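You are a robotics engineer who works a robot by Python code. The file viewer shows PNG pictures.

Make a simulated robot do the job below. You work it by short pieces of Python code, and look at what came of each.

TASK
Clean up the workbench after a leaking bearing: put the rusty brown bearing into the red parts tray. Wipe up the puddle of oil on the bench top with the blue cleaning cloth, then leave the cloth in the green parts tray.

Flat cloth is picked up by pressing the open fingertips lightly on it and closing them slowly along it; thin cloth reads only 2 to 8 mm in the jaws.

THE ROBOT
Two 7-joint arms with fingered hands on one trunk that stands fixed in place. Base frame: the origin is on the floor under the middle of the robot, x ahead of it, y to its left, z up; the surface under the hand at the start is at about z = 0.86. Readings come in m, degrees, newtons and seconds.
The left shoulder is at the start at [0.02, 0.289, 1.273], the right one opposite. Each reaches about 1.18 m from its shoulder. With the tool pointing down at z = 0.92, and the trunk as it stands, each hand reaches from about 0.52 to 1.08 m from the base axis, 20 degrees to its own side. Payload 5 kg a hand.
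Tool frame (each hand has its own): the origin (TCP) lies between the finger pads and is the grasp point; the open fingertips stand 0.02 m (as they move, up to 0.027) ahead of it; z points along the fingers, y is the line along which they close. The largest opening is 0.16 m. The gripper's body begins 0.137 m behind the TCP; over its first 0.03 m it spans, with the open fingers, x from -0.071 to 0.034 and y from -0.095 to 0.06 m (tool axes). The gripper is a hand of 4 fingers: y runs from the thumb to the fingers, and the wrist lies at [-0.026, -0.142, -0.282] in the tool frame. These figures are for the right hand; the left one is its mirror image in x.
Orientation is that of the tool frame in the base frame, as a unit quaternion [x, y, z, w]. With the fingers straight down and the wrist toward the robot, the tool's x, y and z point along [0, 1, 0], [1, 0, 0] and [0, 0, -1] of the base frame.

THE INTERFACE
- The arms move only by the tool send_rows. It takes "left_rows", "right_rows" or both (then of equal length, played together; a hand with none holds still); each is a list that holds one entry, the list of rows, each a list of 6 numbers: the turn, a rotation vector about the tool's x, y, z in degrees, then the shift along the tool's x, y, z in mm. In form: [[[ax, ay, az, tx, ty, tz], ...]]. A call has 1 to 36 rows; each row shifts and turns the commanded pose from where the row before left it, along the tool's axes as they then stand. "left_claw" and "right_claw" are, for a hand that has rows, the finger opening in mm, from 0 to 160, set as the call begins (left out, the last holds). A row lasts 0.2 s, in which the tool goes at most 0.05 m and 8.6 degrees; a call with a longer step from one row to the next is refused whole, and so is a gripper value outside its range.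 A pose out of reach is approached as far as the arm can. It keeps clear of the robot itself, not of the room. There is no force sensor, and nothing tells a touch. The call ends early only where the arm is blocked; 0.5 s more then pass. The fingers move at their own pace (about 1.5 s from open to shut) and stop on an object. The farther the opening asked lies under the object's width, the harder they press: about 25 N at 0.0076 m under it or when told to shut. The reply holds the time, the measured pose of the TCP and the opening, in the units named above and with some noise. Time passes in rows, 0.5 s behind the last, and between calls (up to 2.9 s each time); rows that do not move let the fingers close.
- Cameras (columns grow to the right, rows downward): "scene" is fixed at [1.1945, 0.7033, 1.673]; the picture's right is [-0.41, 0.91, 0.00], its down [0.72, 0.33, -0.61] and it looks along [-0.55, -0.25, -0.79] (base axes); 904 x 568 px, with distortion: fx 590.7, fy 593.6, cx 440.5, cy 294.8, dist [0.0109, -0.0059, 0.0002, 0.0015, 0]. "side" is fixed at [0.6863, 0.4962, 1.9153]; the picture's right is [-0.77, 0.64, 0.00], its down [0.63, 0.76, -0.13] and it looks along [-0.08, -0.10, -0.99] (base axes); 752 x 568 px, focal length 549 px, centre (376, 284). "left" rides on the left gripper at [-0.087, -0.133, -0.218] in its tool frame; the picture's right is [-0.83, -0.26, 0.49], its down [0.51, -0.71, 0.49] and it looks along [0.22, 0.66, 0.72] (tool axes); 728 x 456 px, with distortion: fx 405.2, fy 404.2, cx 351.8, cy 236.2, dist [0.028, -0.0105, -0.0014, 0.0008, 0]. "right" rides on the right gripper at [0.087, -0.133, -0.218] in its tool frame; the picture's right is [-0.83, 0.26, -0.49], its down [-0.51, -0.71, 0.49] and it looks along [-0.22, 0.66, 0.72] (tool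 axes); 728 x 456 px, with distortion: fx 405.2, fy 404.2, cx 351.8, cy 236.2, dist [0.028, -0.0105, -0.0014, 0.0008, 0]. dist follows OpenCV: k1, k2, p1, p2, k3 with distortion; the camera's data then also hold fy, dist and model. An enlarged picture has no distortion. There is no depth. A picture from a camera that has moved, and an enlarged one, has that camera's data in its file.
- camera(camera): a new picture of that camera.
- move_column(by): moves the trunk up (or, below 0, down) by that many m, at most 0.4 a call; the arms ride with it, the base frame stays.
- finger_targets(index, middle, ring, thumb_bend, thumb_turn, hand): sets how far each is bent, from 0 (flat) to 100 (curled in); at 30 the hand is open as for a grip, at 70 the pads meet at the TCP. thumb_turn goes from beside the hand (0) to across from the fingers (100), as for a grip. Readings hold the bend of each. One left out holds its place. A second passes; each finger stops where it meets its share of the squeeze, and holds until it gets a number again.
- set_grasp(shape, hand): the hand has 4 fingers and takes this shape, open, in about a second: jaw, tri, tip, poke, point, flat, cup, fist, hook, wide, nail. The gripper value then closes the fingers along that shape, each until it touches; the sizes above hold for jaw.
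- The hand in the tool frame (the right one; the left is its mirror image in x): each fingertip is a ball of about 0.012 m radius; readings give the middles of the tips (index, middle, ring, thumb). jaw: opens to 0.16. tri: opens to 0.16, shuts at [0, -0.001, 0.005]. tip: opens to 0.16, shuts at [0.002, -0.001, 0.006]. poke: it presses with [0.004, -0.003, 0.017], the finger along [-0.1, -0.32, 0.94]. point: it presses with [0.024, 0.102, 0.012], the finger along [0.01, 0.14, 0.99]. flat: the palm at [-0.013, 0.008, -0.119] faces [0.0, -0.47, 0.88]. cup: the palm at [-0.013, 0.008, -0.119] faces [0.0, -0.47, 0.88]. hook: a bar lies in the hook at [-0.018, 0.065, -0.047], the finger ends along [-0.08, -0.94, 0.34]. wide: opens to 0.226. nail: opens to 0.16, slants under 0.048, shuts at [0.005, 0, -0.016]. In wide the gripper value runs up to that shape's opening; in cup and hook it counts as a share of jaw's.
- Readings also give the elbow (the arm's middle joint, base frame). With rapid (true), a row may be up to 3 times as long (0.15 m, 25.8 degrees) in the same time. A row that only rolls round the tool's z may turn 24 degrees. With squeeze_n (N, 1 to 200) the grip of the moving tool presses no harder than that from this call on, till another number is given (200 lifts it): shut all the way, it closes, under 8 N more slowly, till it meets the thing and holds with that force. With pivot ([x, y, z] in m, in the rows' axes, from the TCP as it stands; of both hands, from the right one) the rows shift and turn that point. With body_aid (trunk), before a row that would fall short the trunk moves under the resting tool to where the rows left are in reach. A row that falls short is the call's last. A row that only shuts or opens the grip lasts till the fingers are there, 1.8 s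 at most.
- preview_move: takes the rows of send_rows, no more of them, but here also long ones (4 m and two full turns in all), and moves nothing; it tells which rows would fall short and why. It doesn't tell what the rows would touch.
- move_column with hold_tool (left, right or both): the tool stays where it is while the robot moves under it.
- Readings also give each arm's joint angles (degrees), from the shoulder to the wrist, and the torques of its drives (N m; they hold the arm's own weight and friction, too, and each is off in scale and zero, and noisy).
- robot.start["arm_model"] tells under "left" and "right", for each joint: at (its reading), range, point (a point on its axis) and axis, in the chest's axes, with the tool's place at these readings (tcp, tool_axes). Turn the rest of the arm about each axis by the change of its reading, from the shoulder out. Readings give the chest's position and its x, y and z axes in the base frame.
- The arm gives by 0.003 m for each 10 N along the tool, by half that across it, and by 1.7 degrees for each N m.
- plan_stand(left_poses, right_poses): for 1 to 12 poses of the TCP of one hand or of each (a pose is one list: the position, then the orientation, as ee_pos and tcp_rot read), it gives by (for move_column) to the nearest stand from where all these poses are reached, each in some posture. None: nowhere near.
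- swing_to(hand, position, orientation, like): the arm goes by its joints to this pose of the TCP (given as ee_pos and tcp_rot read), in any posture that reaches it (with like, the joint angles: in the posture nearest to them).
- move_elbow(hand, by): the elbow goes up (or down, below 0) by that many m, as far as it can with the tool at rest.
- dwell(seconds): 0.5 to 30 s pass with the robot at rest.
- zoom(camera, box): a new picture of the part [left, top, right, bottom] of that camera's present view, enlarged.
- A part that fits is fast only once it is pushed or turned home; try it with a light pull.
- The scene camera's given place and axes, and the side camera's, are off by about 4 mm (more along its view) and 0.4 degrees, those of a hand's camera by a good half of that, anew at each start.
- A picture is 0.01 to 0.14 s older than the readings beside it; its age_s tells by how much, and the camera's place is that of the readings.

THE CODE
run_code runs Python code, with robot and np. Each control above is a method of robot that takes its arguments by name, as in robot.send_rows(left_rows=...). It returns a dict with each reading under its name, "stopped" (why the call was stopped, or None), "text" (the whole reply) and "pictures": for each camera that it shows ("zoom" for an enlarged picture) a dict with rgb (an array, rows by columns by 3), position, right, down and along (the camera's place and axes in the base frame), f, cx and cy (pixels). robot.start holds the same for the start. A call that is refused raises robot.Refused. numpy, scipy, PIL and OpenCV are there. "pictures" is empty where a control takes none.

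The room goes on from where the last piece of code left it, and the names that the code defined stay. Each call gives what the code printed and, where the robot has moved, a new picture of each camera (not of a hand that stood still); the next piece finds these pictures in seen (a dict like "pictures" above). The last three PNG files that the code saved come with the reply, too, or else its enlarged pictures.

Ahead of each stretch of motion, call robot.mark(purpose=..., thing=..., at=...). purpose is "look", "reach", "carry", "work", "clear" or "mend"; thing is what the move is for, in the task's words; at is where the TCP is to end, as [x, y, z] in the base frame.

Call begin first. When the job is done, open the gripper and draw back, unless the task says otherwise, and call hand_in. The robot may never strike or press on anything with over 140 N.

Request:
begin()

```text
The code runs in /workdir/runs/start0.
clock: 0.0
left_ee_pos: [0.4164, 0.5887, 1.1009]
left_tcp_rot: [0.706, 0.708, -0.001, -0.001]
left_grip_width: 0.1597
left_shape: jaw
left_bend: [30.0, 30.0, 30.0, 30.0, 97.0]
left_fingertips: [[-0.0106, 0.0911, 0.0056], [0.0185, 0.0923, 0.0061], [0.0482, 0.0936, -0.0002], [0.0001, -0.0933, 0.0033]]
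left_joint angles: [159.8, 1.9, -59.1, 131.0, -98.8, 46.3, 59.8]
left_joint torques: [34.14, -15.42, -3.1, -19.17, 2.39, 1.78, 0.22]
left_elbow: [0.1902, 0.3306, 1.6886]
right_ee_pos: [0.7329, 0.1127, 1.0869]
right_tcp_rot: [0.707, 0.707, -0.001, 0.0]
right_grip_width: 0.1599
right_shape: jaw
right_bend: [30.0, 30.0, 30.0, 30.0, 97.0]
right_fingertips: [[0.0108, 0.091, 0.0051], [-0.0185, 0.0918, 0.005], [-0.0478, 0.0933, 0.0003], [-0.0005, -0.0927, 0.0036]]
right_joint angles: [124.7, 0.2, 57.6, 85.0, 90.2, 57.4, -94.4]
right_joint torques: [46.28, 4.97, 16.26, -15.6, -3.35, -0.18, 0.12]
right_elbow: [0.3991, -0.2606, 1.5112]
trunk travel left (down, up): [-0.275, 0.415]
chest position: [0.0087, 0.0037, 1.272]
chest axes: [[1.0, 0.0, -0.0066], [0.0, 1.0, -0.0032], [0.0066, 0.0032, 1.0]]
at 0 s; pictures: scene, right, left, side
```

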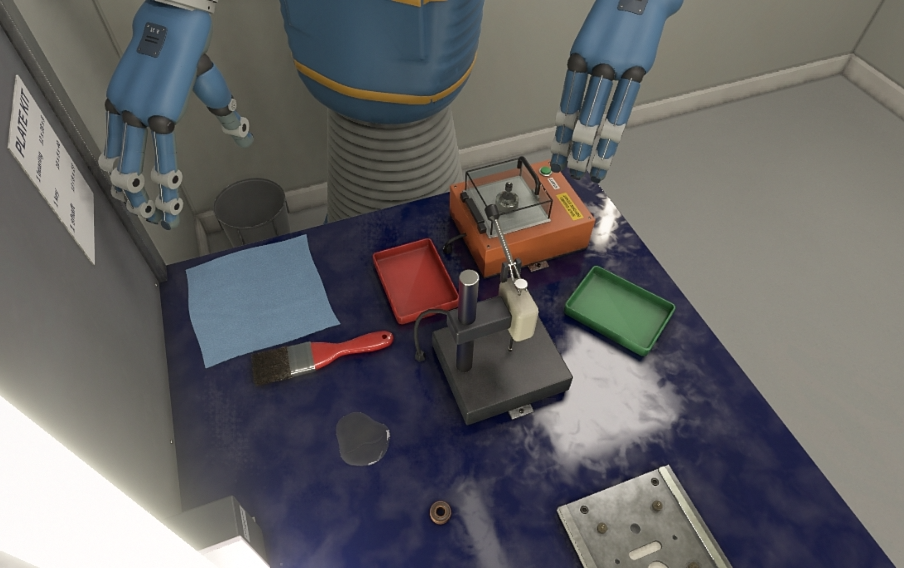

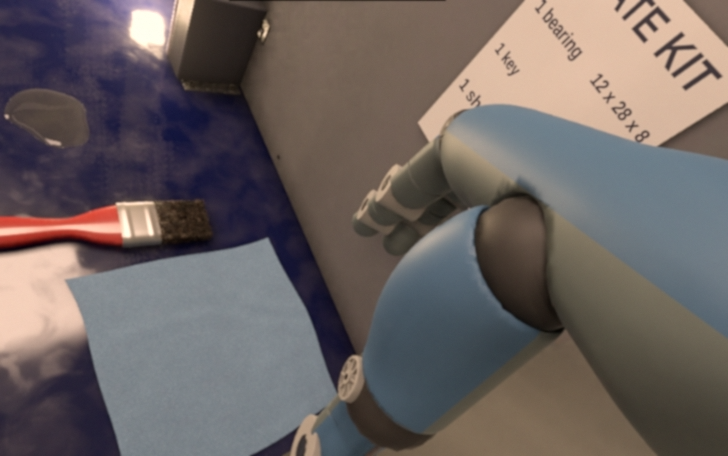

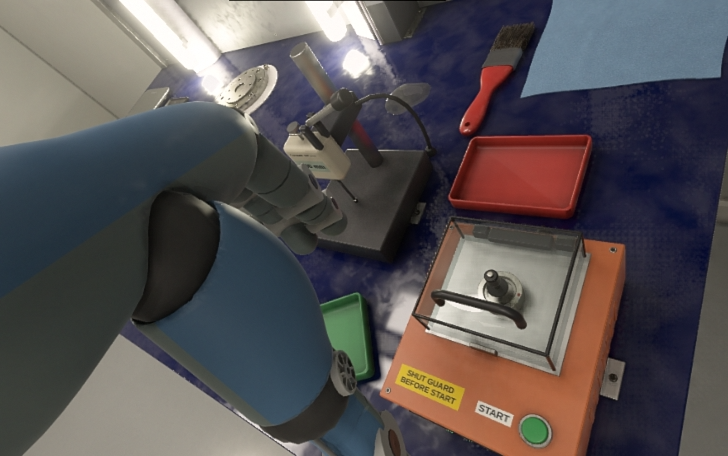

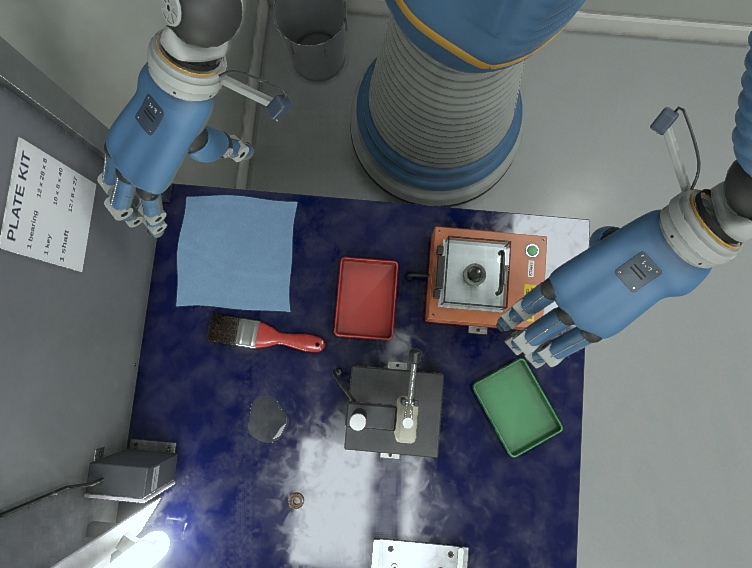

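```python
import numpy as np, cv2
from PIL import Image
print(robot.start.keys())
for k,v in robot.start['pictures'].items():
    print(k,{a:(b if a!='rgb' else b.shape) for a,b in v.items()})
print(robot.start['arm_model'])
Z={}
Z['side_b']=robot.zoom(camera='side',box=[266,470,326,530])['pictures']['zoom']
Z['scene_b']=robot.zoom(camera='scene',box=[400,480,480,544])['pictures']['zoom']
Z['side_all']=robot.zoom(camera='side',box=[130,180,430,530])['pictures']['zoom']
for k,v in Z.items():
    print(k,{a:(b if a!='rgb' else b.shape) for a,b in v.items()})
```

```text
dict_keys(['stopped', 'text', 'clock', 'left_ee_pos', 'left_tcp_rot', 'left_grip_width', 'left_shape', 'left_bend', 'left_fingertips', 'left_joint angles', 'left_joint torques', 'left_elbow', 'right_ee_pos', 'right_tcp_rot', 'right_grip_width', 'right_shape', 'right_bend', 'right_fingertips', 'right_joint angles', 'right_joint torques', 'right_elbow', 'trunk travel left (down, up)', 'chest position', 'chest axes', 'pictures', 'arm_model'])
scene {'position': array([1.1945, 0.7033, 1.673 ]), 'right': array([-0.4103,  0.912 ,  0.    ]), 'down': array([ 0.7242,  0.3258, -0.6078]), 'along': array([-0.5543, -0.2494, -0.7941]), 'f': 590.7, 'cx': 440.5, 'cy': 294.8, 'fy': 593.6, 'dist': array([ 0.0109, -0.0059,  0.0002,  0.0015,  0.    ]), 'model': 'radial', 'age_s': 0.124, 'rgb': (568, 904, 3)}
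right {'position': array([0.6001, 0.2015, 1.3059]), 'right': array([ 0.259 , -0.8343,  0.4867]), 'down': array([-0.7098, -0.5061, -0.4899]), 'along': array([ 0.655 , -0.2185, -0.7233]), 'f': 405.2, 'cx': 351.8, 'cy': 236.2, 'fy': 404.2, 'dist': array([ 0.028 , -0.0105, -0.0014,  0.0008,  0.    ]), 'model': 'radial', 'age_s': 0.112, 'rgb': (456, 728, 3)}
left {'position': array([0.2816, 0.503 , 1.3198]), 'right': array([-0.2596, -0.8365, -0.4826]), 'down': array([-0.7098,  0.5041, -0.4921]), 'along': array([ 0.6548,  0.2149, -0.7245]), 'f': 405.2, 'cx': 351.8, 'cy': 236.2, 'fy': 404.2, 'dist': array([ 0.028 , -0.0105, -0.0014,  0.0008,  0.    ]), 'model': 'radial', 'age_s': 0.124, 'rgb': (456, 728, 3)}
side {'position': array([0.6863, 0.4962, 1.9153]), 'right': array([-0.7688,  0.6395,  0.    ]), 'down': array([ 0.6341,  0.7622, -0.13  ]), 'along': array([-0.0832, -0.1   , -0.9915]), 'f': 549.1, 'cx': 376.0, 'cy': 284.0, 'age_s': 0.125, 'rgb': (568, 752, 3)}
{'left': {'at': [159.77, 1.86, -59.1, 130.96, -98.78, 46.32, 59.83], 'range': [[-66.0, 170.0], [-23.0, 147.0], [-147.0, 147.0], [2.0, 144.0], [-164.0, 164.0], [-115.0, 115.0], [-172.0, 172.0]], 'point': [[0.0116, 0.2042, 0.0017], [0.0116, 0.285, 0.0019], [0.0572, 0.289, 0.128], [0.1799, 0.328, 0.4155], [0.2173, 0.4313, 0.3344], [0.2552, 0.6078, 0.1195], [0.2889, 0.608, 0.0759]], 'axis': [[0.0, -1.0, -0.0032], [-0.9405, -0.0011, 0.3397], [-0.3395, -0.0296, -0.9401], [-0.8127, 0.5123, 0.2774], [-0.135, -0.6287, 0.7658], [-0.6842, -0.4999, -0.531], [-0.6115, -0.0034, 0.7912]], 'slides': [False, False, False, False, False, False, False], 'tcp': [0.4011, 0.5826, -0.1609], 'tool_axes': [[0.0003, 1.0, 0.0046], [0.9999, -0.0004, 0.0122], [0.0122, 0.0046, -0.9999]]}, 'right': {'at': [124.74, 0.19, 57.57, 84.99, 90.16, 57.38, -94.42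], 'range': [[-66.0, 170.0], [-23.0, 147.0], [-147.0, 147.0], [2.0, 144.0], [-164.0, 164.0], [-115.0, 115.0], [-172.0, 172.0]], 'point': [[0.0117, -0.2123, 0.0003], [0.0117, -0.2931, 0.0001], [0.1214, -0.2938, 0.0773], [0.3882, -0.2661, 0.2423], [0.4658, -0.1576, 0.2129], [0.5728, 0.0787, 0.1055], [0.6064, 0.0789, 0.062]], 'axis': [[0.0, -1.0, -0.0032], [0.5752, 0.0026, -0.818], [0.818, -0.0051, 0.5752], [-0.4841, 0.5341, 0.6932], [0.3809, 0.8418, -0.3825], [-0.7891, 0.0803, -0.609], [0.6112, 0.0042, -0.7914]], 'slides': [False, False, False, False, False, False, False], 'tcp': [0.7185, 0.1065, -0.1746], 'tool_axes': [[0.0001, 1.0, 0.0053], [0.9999, -0.0001, 0.0119], [0.0119, 0.0053, -0.9999]]}}
side_b {'position': array([0.6863, 0.4962, 1.9153]), 'right': array([-0.7688,  0.6395,  0.    ]), 'down': array([ 0.6341,  0.7622, -0.13  ]), 'along': array([-0.0832, -0.1   , -0.9915]), 'f': 5197.9, 'cx': 1133.3, 'cy': -1760.8, 'age_s': 0.125, 'rgb': (568, 752, 3)}
scene_b {'position': array([1.1945, 0.7033, 1.673 ]), 'right': array([-0.4103,  0.912 ,  0.    ]), 'down': array([ 0.7242,  0.3258, -0.6078]), 'along': array([-0.5543, -0.2494, -0.7941]), 'f': 5306.9, 'cx': 457.5, 'cy': -1653.3, 'age_s': 0.124, 'rgb': (571, 904, 3)}
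side_all {'position': array([0.6863, 0.4962, 1.9153]), 'right': array([-0.7688,  0.6395,  0.    ]), 'down': array([ 0.6341,  0.7622, -0.13  ]), 'along': array([-0.0832, -0.1   , -0.9915]), 'f': 891.1, 'cx': 531.8, 'cy': 168.8, 'age_s': 0.125, 'rgb': (568, 752, 3)}
at 0 s; pictures: 002_zoom.png, 003_zoom.png, 004_zoom.png
```

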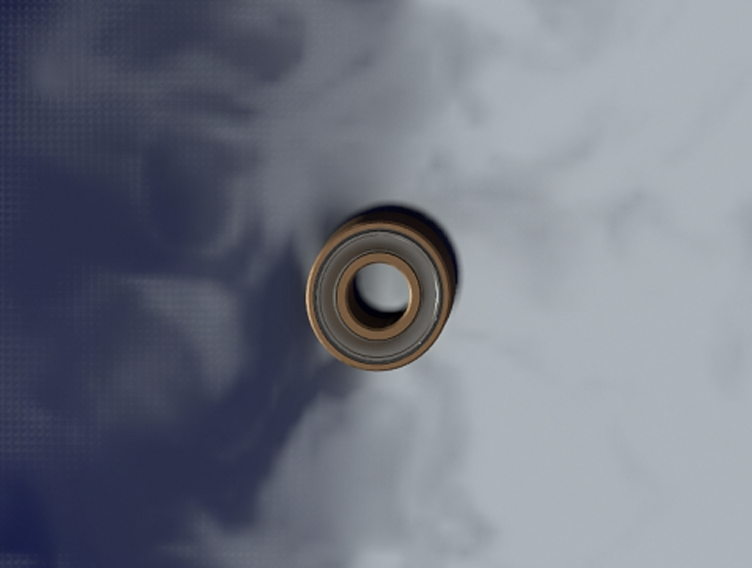

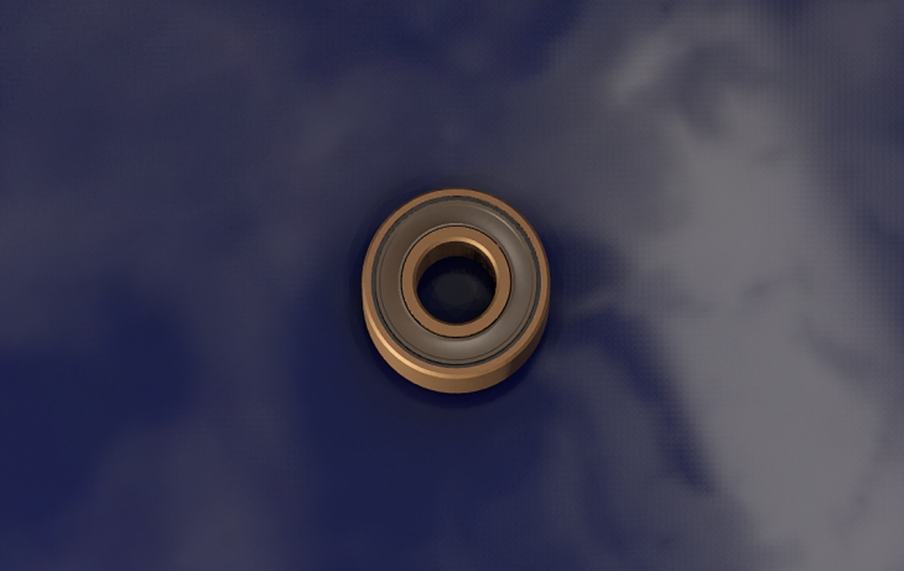

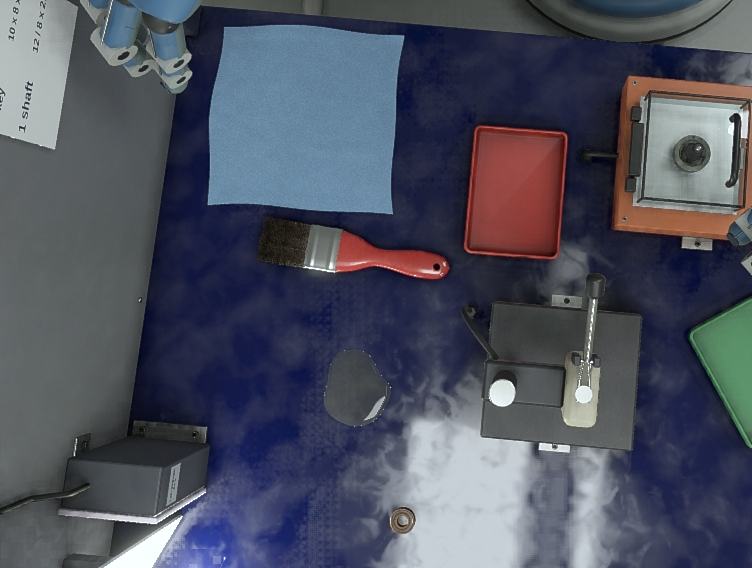

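```python
from scipy.spatial.transform import Rotation as R
def ray(p,u,v):
    fy=p.get('fy',p['f'])
    if p.get('dist') is not None:
        K=np.array([[p['f'],0,p['cx']],[0,fy,p['cy']],[0,0,1]])
        x,y=cv2.undistortPoints(np.array([[[u,v]]],float),K,np.array(p['dist']))[0,0]
    else:
        x,y=(u-p['cx'])/p['f'],(v-p['cy'])/fy
    d=x*np.array(p['right'])+y*np.array(p['down'])+np.array(p['along'])
    return np.array(p['position']),d/np.linalg.norm(d)
def onz(p,u,v,z):
    o,d=ray(p,u,v); return o+d*(z-o[2])/d[2]
def tri(*obs):
    A=np.zeros((3,3));b=np.zeros(3);rs=[]
    for p,u,v in obs:
        o,d=ray(p,u,v);M=np.eye(3)-np.outer(d,d);A+=M;b+=M@o;rs.append((o,M))
    x=np.linalg.solve(A,b)
    return x,[round(float(np.linalg.norm(M@(x-o))),4) for o,M in rs]
def proj(p,X):
    X=np.atleast_2d(np.array(X,float))-np.array(p['position'])
    c=np.stack([X@p['right'],X@p['down'],X@p['along']],1)
    K=np.array([[p['f'],0,p['cx']],[0,p.get('fy',p['f']),p['cy']],[0,0,1]])
    d=np.array(p['dist']) if p.get('dist') is not None else np.zeros(5)
    return cv2.projectPoints(c,np.zeros(3),np.zeros(3),K,d)[0][:,0]
np.set_printoptions(precision=4,suppress=True,linewidth=160)
S0=robot.start['pictures']
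print('bearing',tri((Z['side_b'],378,296.5),(Z['scene_b'],456,282)))
Z['scene_l']=robot.zoom(camera='scene',box=[160,210,480,410])['pictures']['zoom']
Z['scene_r']=robot.zoom(camera='scene',box=[400,140,720,440])['pictures']['zoom']
Z['side_r']=robot.zoom(camera='side',box=[320,220,600,470])['pictures']['zoom']
```

```text
bearing (array([0.9658, 0.6026, 0.8754]), [0.0022, 0.0022])
at 0 s; pictures: 005_zoom.png, 006_zoom.png, 007_zoom.png
```

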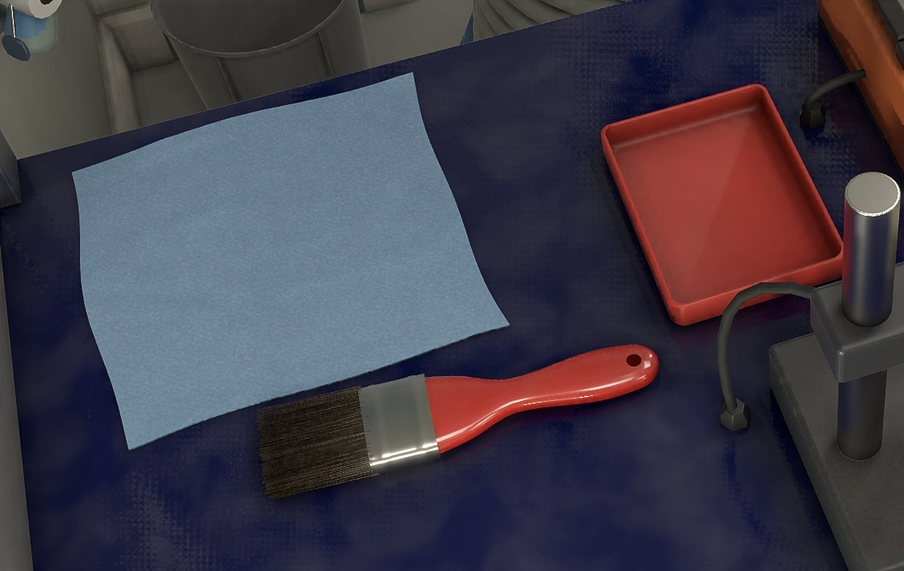

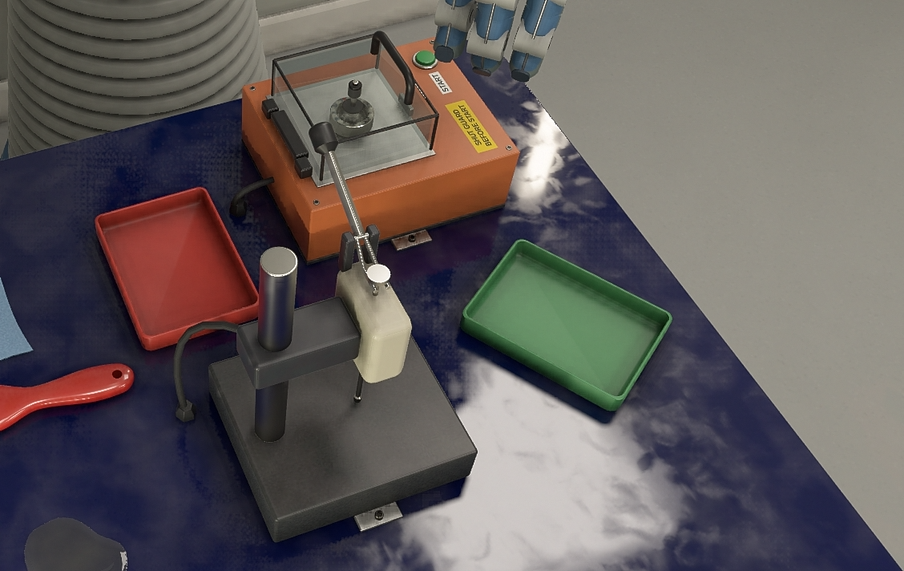

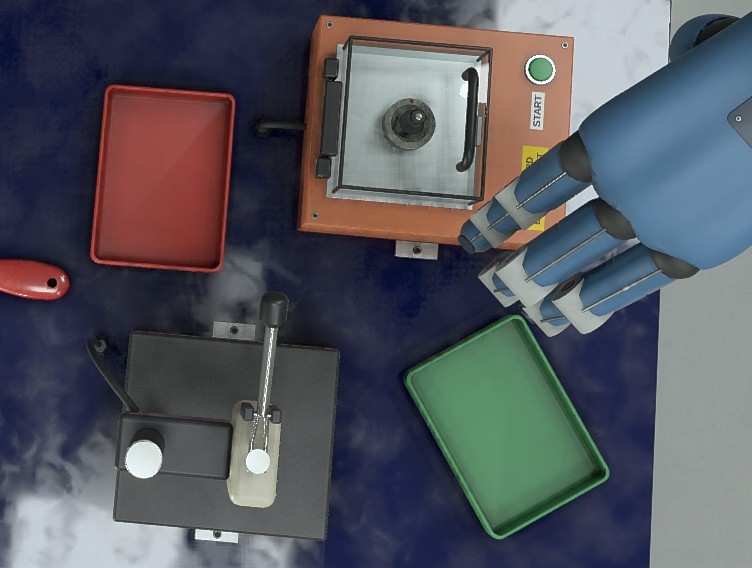

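```python
sa,sl,sr,dr=Z['side_all'],Z['scene_l'],Z['scene_r'],Z['side_r']
R0,L0=S0['right'],S0['left']
pts={
'cloth c1 (wall,near)':[(sa,224,27),(sl,72.5,172)],
'cloth c2 (near)':[(sa,404.5,35.5),(sl,413,72.5)],
'cloth c3':[(sa,392.5,213.5),(sl,509.5,325),(R0,67,280),(L0,521,96)],
'cloth c3 fixed':[(sa,392.5,213.5),(sl,509.5,325)],
'cloth c3 hands':[(R0,67,280),(L0,521,96)],
'cloth c4':[(sa,208,204),(sl,129,449.5),(R0,268.5,238.5)],
'cloth c4 fixed':[(sa,208,204),(sl,129,449.5)],
'brush hole':[(sa,436.5,267),(sl,633.5,360),(L0,467,127)],
'red c1':[(dr,107,87),(sr,97,218)],
'red c2':[(dr,234,95),(sr,205,189)],
'red c4':[(dr,92,262),(sr,146,338)],
'green c1':[(dr,520,316),(sr,522,241)],
'green c2':[(dr,608,474),(sr,671,317)],
'green c3':[(dr,496,538),(sr,615,399)],
'green c4':[(dr,405,378),(sr,463,315)],
'column top':[(dr,143.5,459),(sr,279,262)],
'press knob':[(dr,258,461),(sr,378.5,273)],
'lever end':[(dr,274,303),(sr,322,132)],
'press base c':[(dr,114,520),(sr,275,512)],
'press base c2':[(dr,326,539),(sr,476,451)],
'bracket':[(dr,217,535),(sr,379,516)],
'button':[(dr,540,69),(sr,425,59),(L0,535,429)],
'orange screw':[(dr,315,215),(sr,316.5,202)],
'guard handle':[(dr,470,72),(sr,379,35)],
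'cable foot':[(dr,100,346),(sr,185,412)],
}
for k,o in pts.items(): print(k,*tri(*o))
Z['side_p']=robot.zoom(camera='side',box=[228,380,308,460])['pictures']['zoom']
Z['scene_p']=robot.zoom(camera='scene',box=[310,398,420,478])['pictures']['zoom']
Z['side_w']=robot.zoom(camera='side',box=[0,300,330,568])['pictures']['zoom']
```

```text
cloth c1 (wall,near) [0.7731 0.0245 0.879 ] [0.0003, 0.0003]
cloth c2 (near) [0.6133 0.1704 0.8772] [0.0004, 0.0004]
cloth c3 [0.7567 0.3234 0.867 ] [0.0034, 0.0013, 0.0007, 0.0029]
cloth c3 fixed [0.7583 0.3269 0.8726] [0.0004, 0.0004]
cloth c3 hands [0.7555 0.3216 0.8684] [0.0009, 0.0009]
cloth c4 [0.917  0.1765 0.8695] [0.0028, 0.0014, 0.0017]
cloth c4 fixed [0.9176 0.18   0.8754] [0.0009, 0.0009]
brush hole [0.7546 0.4072 0.8761] [0.0034, 0.0027, 0.0021]
red c1 [0.6188 0.315  0.8941] [0.0011, 0.0011]
red c2 [0.5411 0.3875 0.8885] [0.0015, 0.0015]
red c4 [0.7205 0.418  0.8948] [0.0004, 0.0004]
green c1 [0.4791 0.6768 0.8861] [0.0013, 0.0013]
green c2 [0.5082 0.817  0.8838] [0.0015, 0.0015]
green c3 [0.6116 0.7934 0.8857] [0.0012, 0.0012]
green c4 [0.5847 0.6531 0.8903] [0.0008, 0.0008]
column top [0.7664 0.55   1.1146] [0.0012, 0.0012]
press knob [0.7133 0.6029 1.0697] [0.0008, 0.0008]
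lever end [0.64   0.5296 1.1082] [0.0001, 0.0001]
press base c [0.8336 0.5839 0.9154] [0.002, 0.002]
press base c2 [0.7162 0.7035 0.9031] [0.0012, 0.0012]
bracket [0.783  0.6511 0.8713] [0.0012, 0.0012]
button [0.3473 0.531  0.9438] [0.0023, 0.0033, 0.0028]
orange screw [0.5619 0.5055 0.9448] [0.0005, 0.0005]
guard handle [0.4142 0.5    1.0143] [0.0029, 0.0029]
cable foot [0.7602 0.4734 0.8721] [0.0012, 0.0012]
at 0 s; pictures: 008_zoom.png, 009_zoom.png, 010_zoom.png
```

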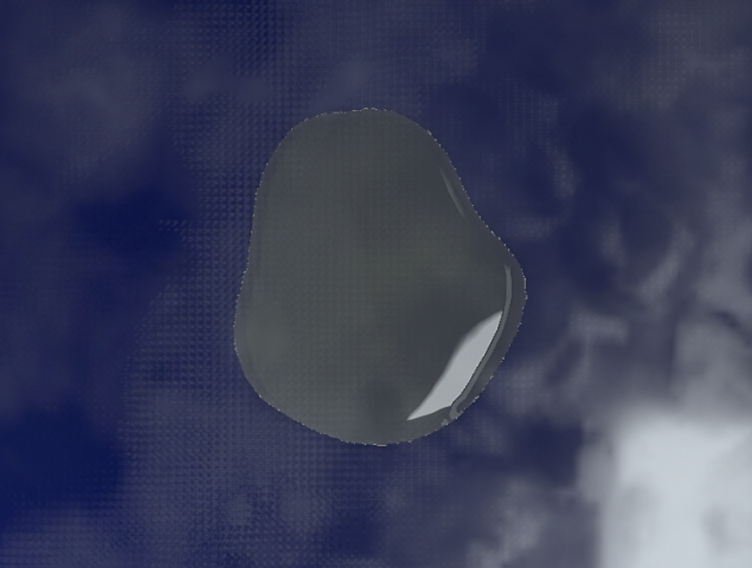

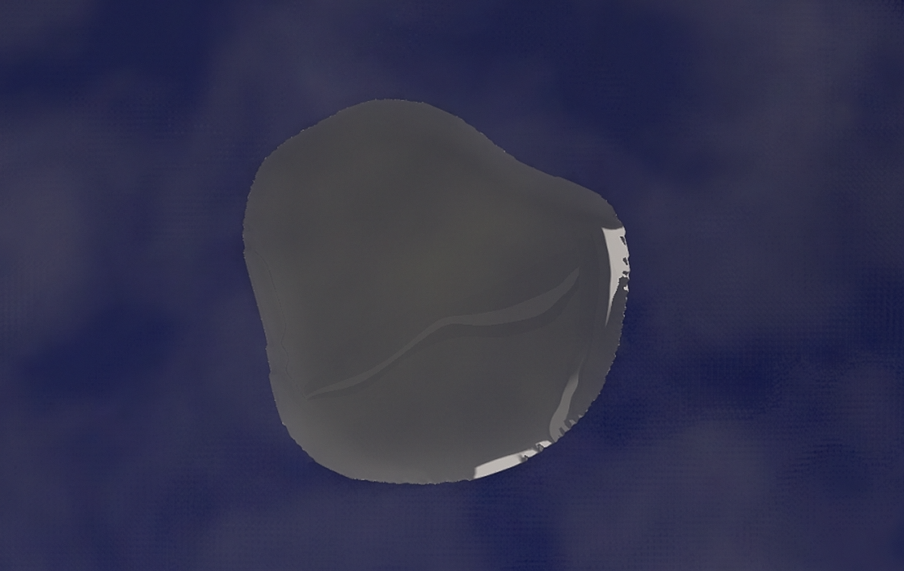

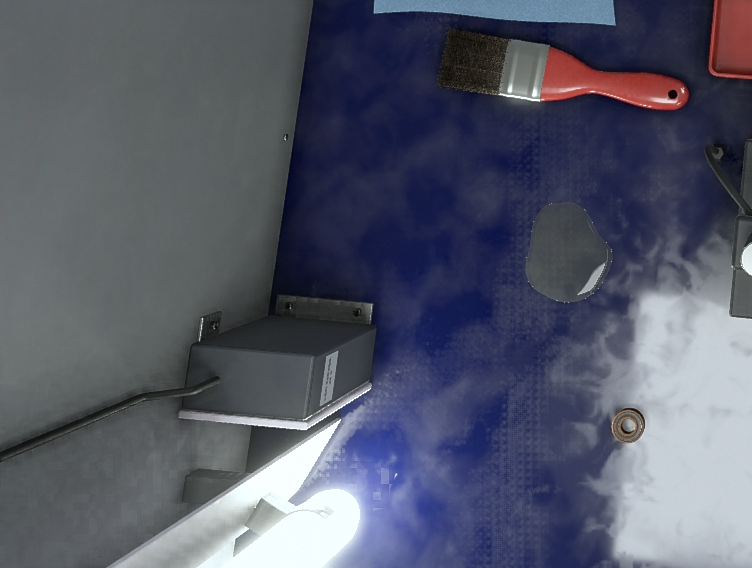

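```python
def ortho(p,z,x0=0.2,x1=1.3,y0=-0.1,y1=1.0,s=900,grid=0.1):
    # image: x up, y left
    W=int((y1-y0)*s);H=int((x1-x0)*s)
    yy,xx=np.meshgrid(y1-np.arange(W)/s,x1-np.arange(H)/s)
    uv=proj(p,np.stack([xx.ravel(),yy.ravel(),np.full(xx.size,z)],1)).reshape(H,W,2).astype(np.float32)
    im=cv2.remap(np.ascontiguousarray(p['rgb']),uv[...,0],uv[...,1],cv2.INTER_LINEAR)
    if grid:
        for x in np.arange(np.ceil(x0/grid)*grid,x1,grid):
            r=int((x1-x)*s);cv2.line(im,(0,r),(W,r),(255,255,0),1);cv2.putText(im,'x%.2f'%x,(2,r-2),0,0.4,(255,255,0))
        for y in np.arange(np.ceil(y0/grid)*grid,y1,grid):
            c=int((y1-y)*s);cv2.line(im,(c,0),(c,H),(255,255,0),1);cv2.putText(im,'y%.2f'%y,(c+2,12),0,0.4,(255,255,0))
    return im
Image.fromarray(ortho(S0['side'],0.865)).save('map.png')
Z['r1']=robot.zoom(camera='right',box=[0,60,320,300])['pictures']['zoom']
Z['l1']=robot.zoom(camera='left',box=[380,0,728,230])['pictures']['zoom']
Image.fromarray(Z['r1']['rgb']).save('r1.png');Image.fromarray(Z['l1']['rgb']).save('l1.png')
```

```text
at 0 s; pictures: map.png, r1.png, l1.png
```

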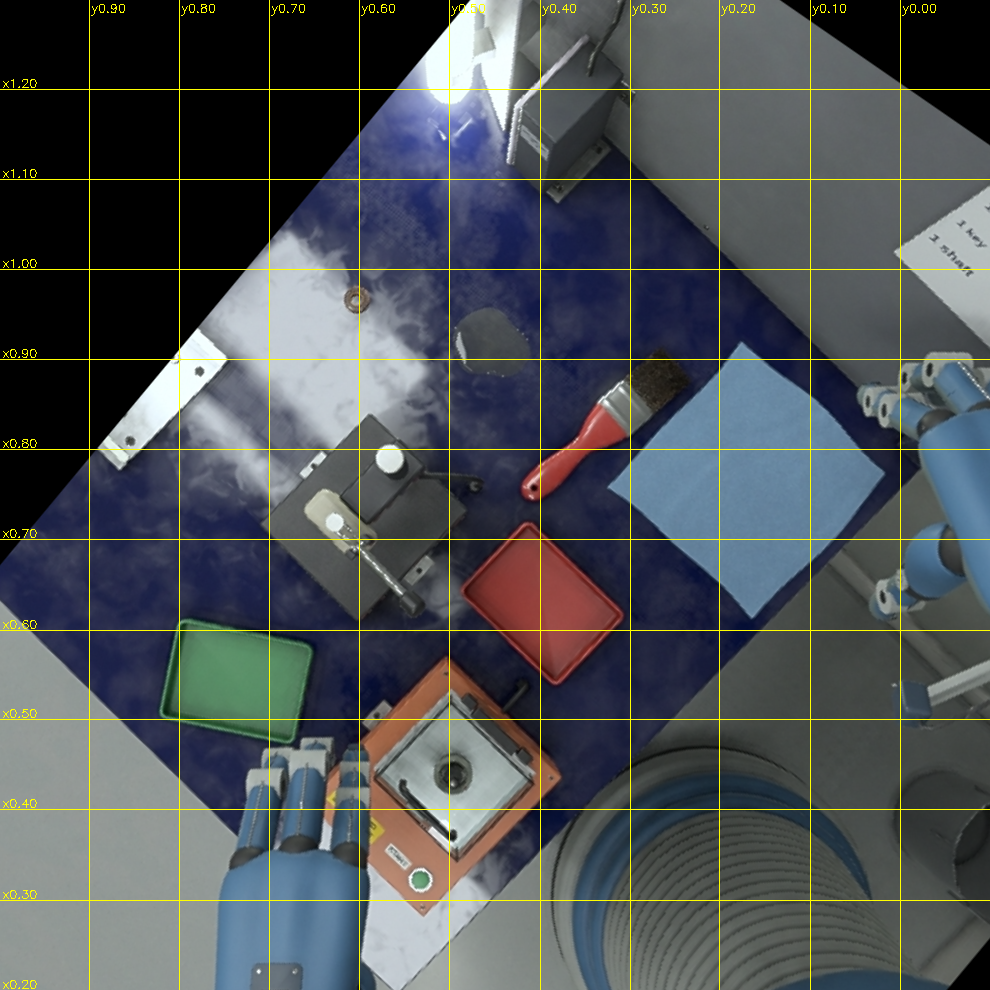

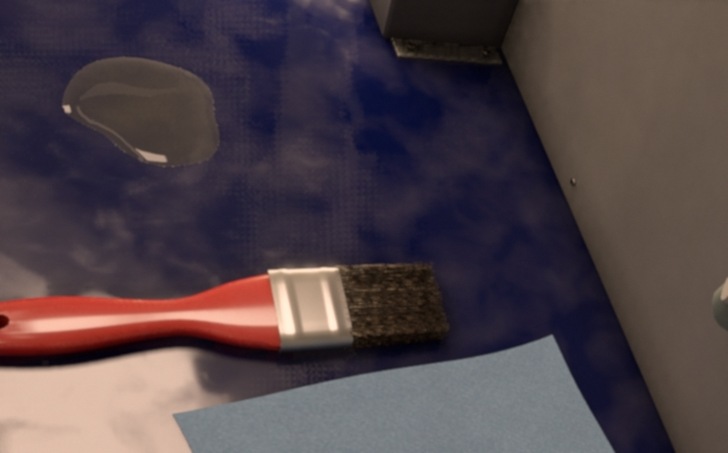

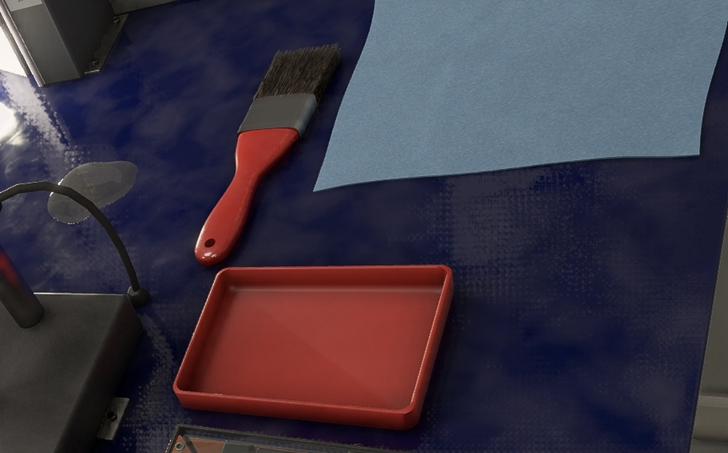

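```python
AM=robot.start['arm_model']
def fk(hand,q,chest=None,cax=None):
    m=AM[hand]
    chest=np.array(robot.start['chest position'] if chest is None else chest)
    C=np.array(robot.start['chest axes'] if cax is None else cax).T
    Rm=np.eye(3);t=np.zeros(3);P=[];A=[]
    for i in range(7):
        a=np.array(m['axis'][i]);a=a/np.linalg.norm(a);p=np.array(m['point'][i])
        P.append(Rm@p+t);A.append(Rm@a)
        r=R.from_rotvec(a*np.radians(q[i]-m['at'][i])).as_matrix()
        t=Rm@(p-r@p)+t;Rm=Rm@r
    tcp=Rm@np.array(m['tcp'])+t;T=Rm@np.array(m['tool_axes']).T
    return C@tcp+chest,C@T,np.array(P)@C.T+chest,np.array(A)@C.T
for h in ('left','right'):
    tcp,T,P,A=fk(h,robot.start[h+'_joint angles'])
    print(h,tcp,robot.start[h+'_ee_pos']);print(T);print(P)
    print('side px',proj(S0['side'],P))
q=np.array(AM['left']['at'])
for e in (2,10,20,30,40,60):
    q[3]=e;tcp,T,P,A=fk('left',q);print(e,np.linalg.norm(P[5]-P[1]))
Z['w1']=robot.zoom(camera='side',box=[90,0,330,250])['pictures']['zoom']
Z['w2']=robot.zoom(camera='side',box=[490,20,752,380])['pictures']['zoom']
```

```text
left [0.4084 0.5856 1.1063] [0.4164, 0.5887, 1.1009]
[[ 0.0004  1.      0.0054]
 [ 1.     -0.0004  0.0008]
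 [ 0.0008  0.0054 -1.    ]]
[[0.0203 0.2079 1.273 ]
 [0.0203 0.2887 1.2729]
 [0.0667 0.2932 1.3987]
 [0.1911 0.3333 1.6853]
 [0.2279 0.4363 1.6035]
 [0.2644 0.6119 1.3876]
 [0.2978 0.6119 1.3438]]
side px [[ 625.4924 -141.3077]
 [ 668.0874  -98.6625]
 [ 701.8156 -167.7253]
 [ 907.8722 -501.1275]
 [ 864.204  -175.7494]
 [ 776.0442  172.7486]
 [ 724.3577  205.5992]]
right [0.7256 0.1098 1.0919] [0.7329, 0.1127, 1.0869]
[[ 0.0006  1.      0.0039]
 [ 1.     -0.0005  0.0027]
 [ 0.0027  0.0039 -1.    ]]
[[ 0.0204 -0.2086  1.2729]
 [ 0.0204 -0.2894  1.273 ]
 [ 0.1307 -0.2899  1.3494]
 [ 0.3987 -0.2617  1.5123]
 [ 0.476  -0.1533  1.4821]
 [ 0.5822  0.0828  1.3732]
 [ 0.6154  0.0829  1.3295]]
side px [[ 420.0704 -346.5213]
 [ 382.8045 -383.8357]
 [ 315.546  -418.7441]
 [  86.1526 -494.3261]
 [ 103.9578 -329.4971]
 [ 203.7254   -6.3846]
 [ 192.5598   35.8525]]
2 0.861120040190809
10 0.8628152862783403
20 0.8590333902427508
30 0.848724209997641
40 0.8319666012751098
60 0.7796674669129943
at 0 s; pictures: 013_zoom.png, 014_zoom.png
```

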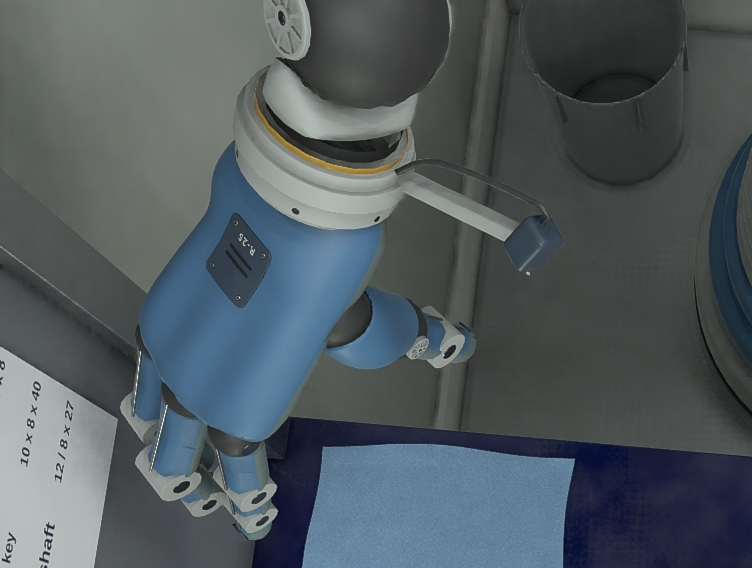

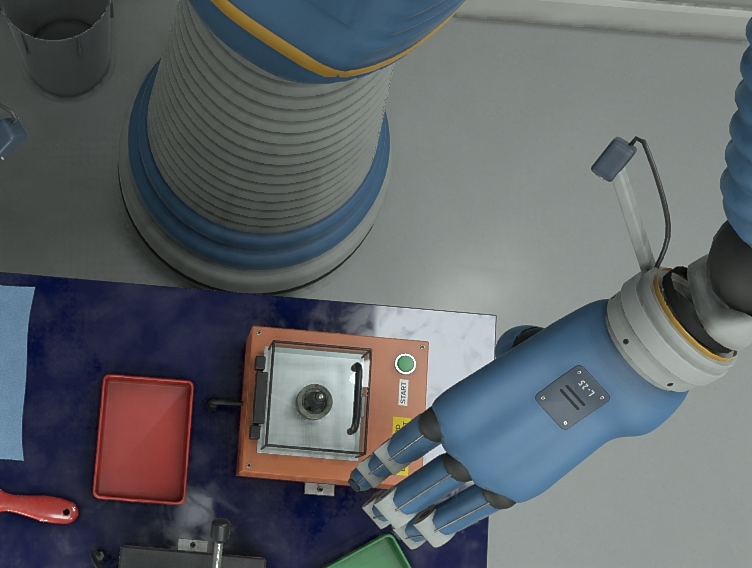

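```python
def zoom_at(cam,p,X,half=14):
    u,v=proj(p,X)[0];H,W=p['rgb'].shape[:2]
    if not(3<u<W-3 and 3<v<H-3): return None
    hw=W/12;hh=H/12
    l=int(np.clip(u-hw,0,W-2*hw-1));t=int(np.clip(v-hh,0,H-2*hh-1))
    return robot.zoom(camera=cam,box=[l,t,l+int(2*hw),t+int(2*hh)])['pictures']['zoom']
LM={'c1':[0.773,0.0245,0.872],'c2':[0.613,0.170,0.872],'c3':[0.7567,0.3234,0.867],'c4':[0.917,0.1765,0.8695],'hole':[0.7546,0.4072,0.8761],'button':[0.3473,0.531,0.9438],'oscrew':[0.5619,0.5055,0.9448],'coltop':[0.7664,0.55,1.1146]}
LZ={}
def mosaic(keys,cams,LZ,LM,name,hs=70,sc=1.6):
    rows=[]
    for k in keys:
        row=[]
        for c in cams:
            z=LZ.get((k,c));n=int(2*hs*sc)
            if z is None: row.append(np.zeros((n,n,3),np.uint8));continue
            u,v=np.round(proj(z,LM[k])[0]).astype(int)
            M=np.array([[1/sc,0,u-hs],[0,1/sc,v-hs]],float)
            im=cv2.warpAffine(z['rgb'],M,(n,n),flags=cv2.INTER_CUBIC|cv2.WARP_INVERSE_MAP)
            z['M']=M
            cv2.putText(im,k+' '+c,(2,12),0,0.45,(255,255,0));cv2.rectangle(im,(0,0),(n-1,n-1),(255,255,255),1)
            row.append(im)
        rows.append(np.hstack(row))
    Image.fromarray(np.vstack(rows)).save(name)
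cams=['side','scene','left','right']
for k,X in LM.items():
    for c in cams: LZ[k,c]=zoom_at(c,S0[c],X)
mosaic(list(LM)[:4],cams,LZ,LM,'m1.png');mosaic(list(LM)[4:],cams,LZ,LM,'m2.png')
```

```text
at 0 s; pictures: m1.png, m2.png
```

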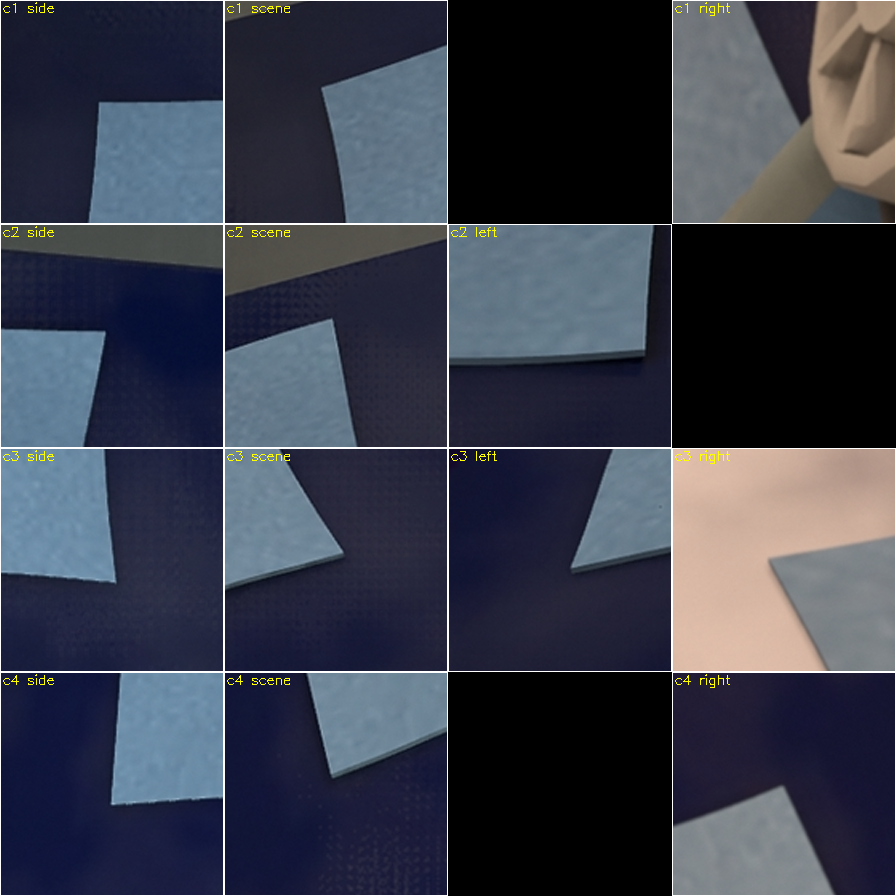

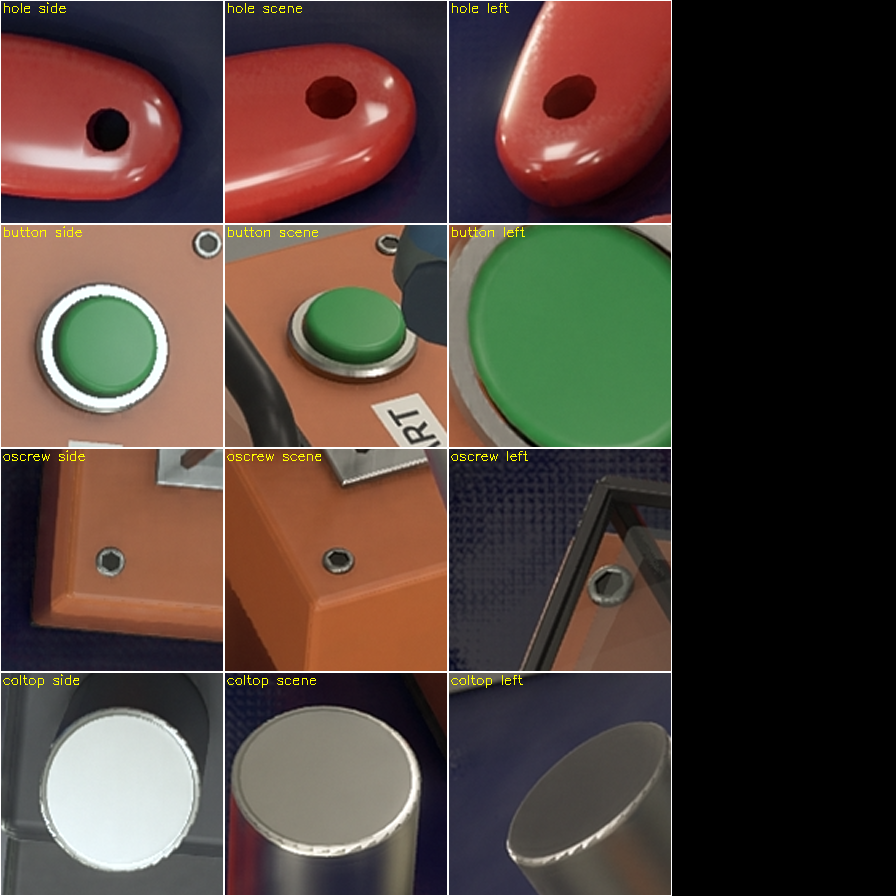

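```python
from scipy.optimize import least_squares
def mz(k,c,x,y,LZ=LZ,n=224):
    z=LZ[k,c];uv=z['M']@np.array([x%n,y%n,1]);return (k,c,z,uv[0],uv[1])
OBS=[mz('c1','side',99,102),mz('c1','scene',322,88),
mz('c2','side',105.5,332),mz('c2','scene',332.5,319),mz('c2','left',645,350),
mz('c3','side',116,582),mz('c3','scene',343,551),mz('c3','left',571,568),mz('c3','right',769,560),
mz('c4','side',112,804),mz('c4','scene',331,773),mz('c4','right',783,786),
mz('hole','side',108,130),mz('hole','scene',331,97),mz('hole','left',569.5,97),
mz('oscrew','side',110,561),mz('oscrew','scene',338,559),mz('oscrew','left',610,584),
mz('coltop','side',120,789),mz('coltop','scene',324,778),mz('coltop','left',588,790),
mz('button','side',108,344),mz('button','scene',355,318),
('bearing','side',Z['side_b'],378,296.5),('bearing','scene',Z['scene_b'],456,282)]
def corr(p,d):
    q=dict(p);r=R.from_rotvec(d[3:]).as_matrix()
    q['position']=np.array(p['position'])+d[:3]
    for a in('right','down','along'): q[a]=r@np.array(p[a])
    return q
def BA(OBS,LM0,z0prior=(0.86,0.004),flat={'c1':0.002,'c2':0.002,'c3':0.002,'c4':0.002,'bearing':0.008},verbose=True):
    keys=sorted({o[0] for o in OBS});cs=sorted({o[1] for o in OBS})
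    def unpack(x): return {c:x[6*i:6*i+6] for i,c in enumerate(cs)},{k:x[6*len(cs)+3*i:6*len(cs)+3*i+3] for i,k in enumerate(keys)},x[-1]
    def res(x):
        D,P,z0=unpack(x);r=[]
        for k,c,z,u,v in OBS:
            pc=corr(z,D[c]);e=(proj(pc,P[k])[0]-[u,v])/z['f']
            r+=list(e/(0.0005 if c in('side','scene') else 0.001))
        for c in cs:
            s=(0.003,np.radians(0.27)) if c in('side','scene') else (0.002,np.radians(0.2))
            r+=list(D[c][:3]/s[0])+list(D[c][3:]/s[1])
        for k,h in flat.items():
            if k in P:r.append((P[k][2]-z0-h)/0.0007)
        r.append((z0-z0prior[0])/z0prior[1])
        return np.array(r)
    x0=np.concatenate([np.zeros(6*len(cs))]+[np.array(LM0[k],float) for k in keys]+[[0.862]])
    s=least_squares(res,x0,x_scale=0.003);D,P,z0=unpack(s.x)
    cov=np.linalg.inv(s.jac.T@s.jac)
    if verbose:
        print('cost',2*s.cost,'z0',z0,'+-',np.sqrt(cov[-1,-1]))
        for c in cs:print(c,D[c][:3],np.degrees(D[c][3:]))
        for k in keys:print(k,P[k])
    return D,P,z0
LM['bearing']=[0.966,0.603,0.87]
D,P,z0=BA(OBS,LM,(0.86,0.05))
D,P,z0=BA(OBS,LM)
```

```text
cost 11.810160534972233 z0 0.8635903404897948 +- 0.00280380950046652
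left [0.0007 0.0007 0.    ] [ 0.0884 -0.0331 -0.0339]
right [ 0.0003 -0.0008 -0.0006] [-0.019   0.05   -0.1648]
scene [-0.0029  0.0028 -0.0012] [-0.0143 -0.1511  0.3883]
side [ 0.0007 -0.0026  0.0024] [-0.0065  0.1016 -0.2701]
bearing [0.966  0.6013 0.8715]
button [0.3477 0.5307 0.9458]
c1 [0.771  0.0143 0.8654]
c2 [0.6099 0.1634 0.8658]
c3 [0.7568 0.3235 0.8653]
c4 [0.918  0.1743 0.866 ]
coltop [0.766  0.5483 1.1128]
hole [0.7558 0.4061 0.8777]
oscrew [0.5601 0.5032 0.9395]
cost 12.347782149093145 z0 0.8624108032652098 +- 0.002300264351685566
left [ 0.0005  0.0007 -0.0003] [ 0.1023 -0.0047 -0.034 ]
right [ 0.0003 -0.001  -0.0009] [-0.0317  0.0671 -0.1679]
scene [-0.0024  0.003  -0.0012] [-0.0025 -0.1687  0.3901]
side [ 0.0007 -0.0025  0.0024] [-0.0075  0.0984 -0.2693]
bearing [0.9664 0.6016 0.8703]
button [0.3474 0.5309 0.9447]
c1 [0.7712 0.0138 0.8642]
c2 [0.6099 0.1631 0.8647]
c3 [0.757  0.3234 0.8642]
c4 [0.9184 0.174  0.8648]
coltop [0.7662 0.5484 1.1121]
hole [0.7559 0.4061 0.8766]
oscrew [0.5601 0.5033 0.9386]
at 0 s; pictures: none, as the robot has not moved
```

```python
ZB=0.862
def C(p,c): return corr(p,D[c])
pts2={k:[(C(p,'side' if p is sa or p is dr else 'scene'),u,v) for p,u,v in o if p is not R0 and p is not L0] for k,o in pts.items()}
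PT={}
for k,o in pts2.items():
    if len(o)>1: PT[k]=tri(*o)[0];print(k,*tri(*o))
def Rot(yaw,ty=0,tx=0):
    y=np.array([np.cos(np.radians(yaw)),np.sin(np.radians(yaw)),0]);z=np.array([0,0,-1.]);x=np.cross(y,z)
    return np.stack([x,y,z],1)@R.from_euler('y',ty,degrees=True).as_matrix()@R.from_euler('x',tx,degrees=True).as_matrix()
WR=np.array([0.026,-0.142,-0.282]);SH=np.array([0.02,0.289,1.273])
def segdist(a,b,c,d,n=25):
    s=np.linspace(0,1,n)[:,None];A=a+(b-a)*s
    v=d-c;t=np.clip((A-c)@v/max(v@v,1e-12),0,1)[:,None]
    return np.linalg.norm(A-(c+t*v),axis=1).min()
col=P['coltop']
def coldist(A):
    A=np.atleast_2d(A);r=np.maximum(np.linalg.norm(A[:,:2]-col[:2],axis=1)-0.017,0);h=np.maximum(A[:,2]-col[2],0);return np.hypot(r,h).min()
B=np.array([0.9664,0.6016,ZB])
for ty in (-30,-25,-20,-15,-10,-5,0,5,10,15,20,25,30,35):
    best=[]
    for yaw in range(-60,130,2):
        T=Rot(yaw,ty);tcp=B+[0,0,0.009]-T@[0,0,-0.016];w=tcp+T@WR
        for dz in np.arange(-0.15,0.2,0.025):
            s=SH+[0,0,dz];L=np.linalg.norm(w-s)
            if L<0.858: best.append((round(coldist(w+(s-w)*np.linspace(0,0.4,60)[:,None]),3),yaw,round(dz,3),round(L,3),w.round(3)))
    best.sort(key=lambda b:-b[0]);print(ty,best[0] if best else None, [b for b in best if abs(b[2])<1e-6][:1])
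```

```text
cloth c1 (wall,near) [0.7711 0.0137 0.8641] [0.0004, 0.0004]
cloth c2 (near) [0.6097 0.1631 0.8645] [0.0001, 0.0001]
cloth c3 [0.7569 0.3226 0.8625] [0.0004, 0.0004]
cloth c3 fixed [0.7569 0.3226 0.8625] [0.0004, 0.0004]
cloth c4 [0.9178 0.1727 0.8623] [0.0001, 0.0001]
cloth c4 fixed [0.9178 0.1727 0.8623] [0.0001, 0.0001]
brush hole [0.7561 0.406  0.8767] [0.0001, 0.0001]
red c1 [0.616  0.3105 0.884 ] [0.0011, 0.0011]
red c2 [0.538  0.3839 0.8793] [0.0011, 0.0011]
red c4 [0.7192 0.415  0.8865] [0.0002, 0.0002]
green c1 [0.4776 0.6756 0.8816] [0.0005, 0.0005]
green c2 [0.508  0.8159 0.8818] [0.0007, 0.0007]
green c3 [0.6117 0.7923 0.8839] [0.0013, 0.0013]
green c4 [0.5837 0.652  0.8858] [0.0006, 0.0006]
column top [0.7661 0.5486 1.1108] [0.0, 0.0]
press knob [0.7129 0.6017 1.0662] [0.0, 0.0]
lever end [0.639  0.5279 1.1037] [0.0003, 0.0003]
press base c [0.8335 0.5827 0.9104] [0.0006, 0.0006]
press base c2 [0.7161 0.7025 0.9001] [0.0005, 0.0005]
bracket [0.7829 0.6501 0.8672] [0.0001, 0.0001]
button [0.3468 0.5306 0.9411] [0.0004, 0.0004]
orange screw [0.5599 0.5034 0.9382] [0.0003, 0.0003]
guard handle [0.4108 0.4976 1.0075] [0.0018, 0.0018]
cable foot [0.7593 0.4711 0.8646] [0.0003, 0.0003]
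-30 (np.float64(0.126), 108, np.float64(-0.15), np.float64(0.853), array([0.862, 0.418, 1.088])) [(np.float64(0.112), 102, np.float64(-0.0), np.float64(0.856), array([0.844, 0.43 , 1.088]))]
-25 (np.float64(0.112), 102, np.float64(-0.15), np.float64(0.856), array([0.863, 0.434, 1.101])) [(np.float64(0.094), 94, np.float64(-0.0), np.float64(0.854), array([0.841, 0.45 , 1.101]))]
-20 (np.float64(0.096), 94, np.float64(-0.15), np.float64(0.857), array([0.861, 0.452, 1.112])) [(np.float64(0.078), 86, np.float64(-0.0), np.float64(0.856), array([0.841, 0.468, 1.112]))]
-15 (np.float64(0.08), 84, np.float64(-0.125), np.float64(0.858), array([0.858, 0.47 , 1.121])) [(np.float64(0.064), 76, np.float64(-0.0), np.float64(0.858), array([0.841, 0.487, 1.121]))]
-10 (np.float64(0.064), 72, np.float64(-0.15), np.float64(0.858), array([0.854, 0.489, 1.128])) [(np.float64(0.046), 62, np.float64(-0.0), np.float64(0.858), array([0.836, 0.51 , 1.128]))]
-5 (np.float64(0.05), 58, np.float64(-0.125), np.float64(0.858), array([0.85 , 0.507, 1.134])) [(np.float64(0.029), 38, np.float64(-0.0), np.float64(0.858), array([0.824, 0.553, 1.134]))]
0 (np.float64(0.038), 42, np.float64(-0.1), np.float64(0.858), array([0.843, 0.526, 1.137])) []
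5 (np.float64(0.033), 30, np.float64(-0.125), np.float64(0.858), array([0.842, 0.533, 1.138])) []
10 (np.float64(0.036), 22, np.float64(-0.1), np.float64(0.858), array([0.842, 0.529, 1.137])) []
15 (np.float64(0.046), 20, np.float64(-0.125), np.float64(0.858), array([0.848, 0.512, 1.135])) []
20 (np.float64(0.06), 18, np.float64(-0.1), np.float64(0.858), array([0.852, 0.494, 1.13 ])) [(np.float64(0.039), 6, np.float64(-0.0), np.float64(0.857), array([0.832, 0.521, 1.13 ]))]
25 (np.float64(0.074), 16, np.float64(-0.1), np.float64(0.857), array([0.854, 0.477, 1.123])) [(np.float64(0.057), 8, np.float64(-0.0), np.float64(0.857), array([0.838, 0.494, 1.123]))]
30 (np.float64(0.092), 16, np.float64(-0.15), np.float64(0.857), array([0.86 , 0.456, 1.114])) [(np.float64(0.075), 8, np.float64(-0.0), np.float64(0.856), array([0.841, 0.472, 1.114]))]
35 (np.float64(0.106), 14, np.float64(-0.15), np.float64(0.854), array([0.86 , 0.44 , 1.104])) [(np.float64(0.093), 8, np.float64(-0.0), np.float64(0.857), array([0.844, 0.452, 1.104]))]
at 0 s; pictures: none, as the robot has not moved
```

```python
Z['sc_lamp']=robot.zoom(camera='scene',box=[0,330,380,568])['pictures']['zoom']
Z['sd_lamp']=robot.zoom(camera='side',box=[0,400,230,568])['pictures']['zoom']
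Z['l_lamp']=robot.zoom(camera='left',box=[60,0,460,250])['pictures']['zoom']
```

```text
at 0 s; pictures: 040_zoom.png, 041_zoom.png, 042_zoom.png
```

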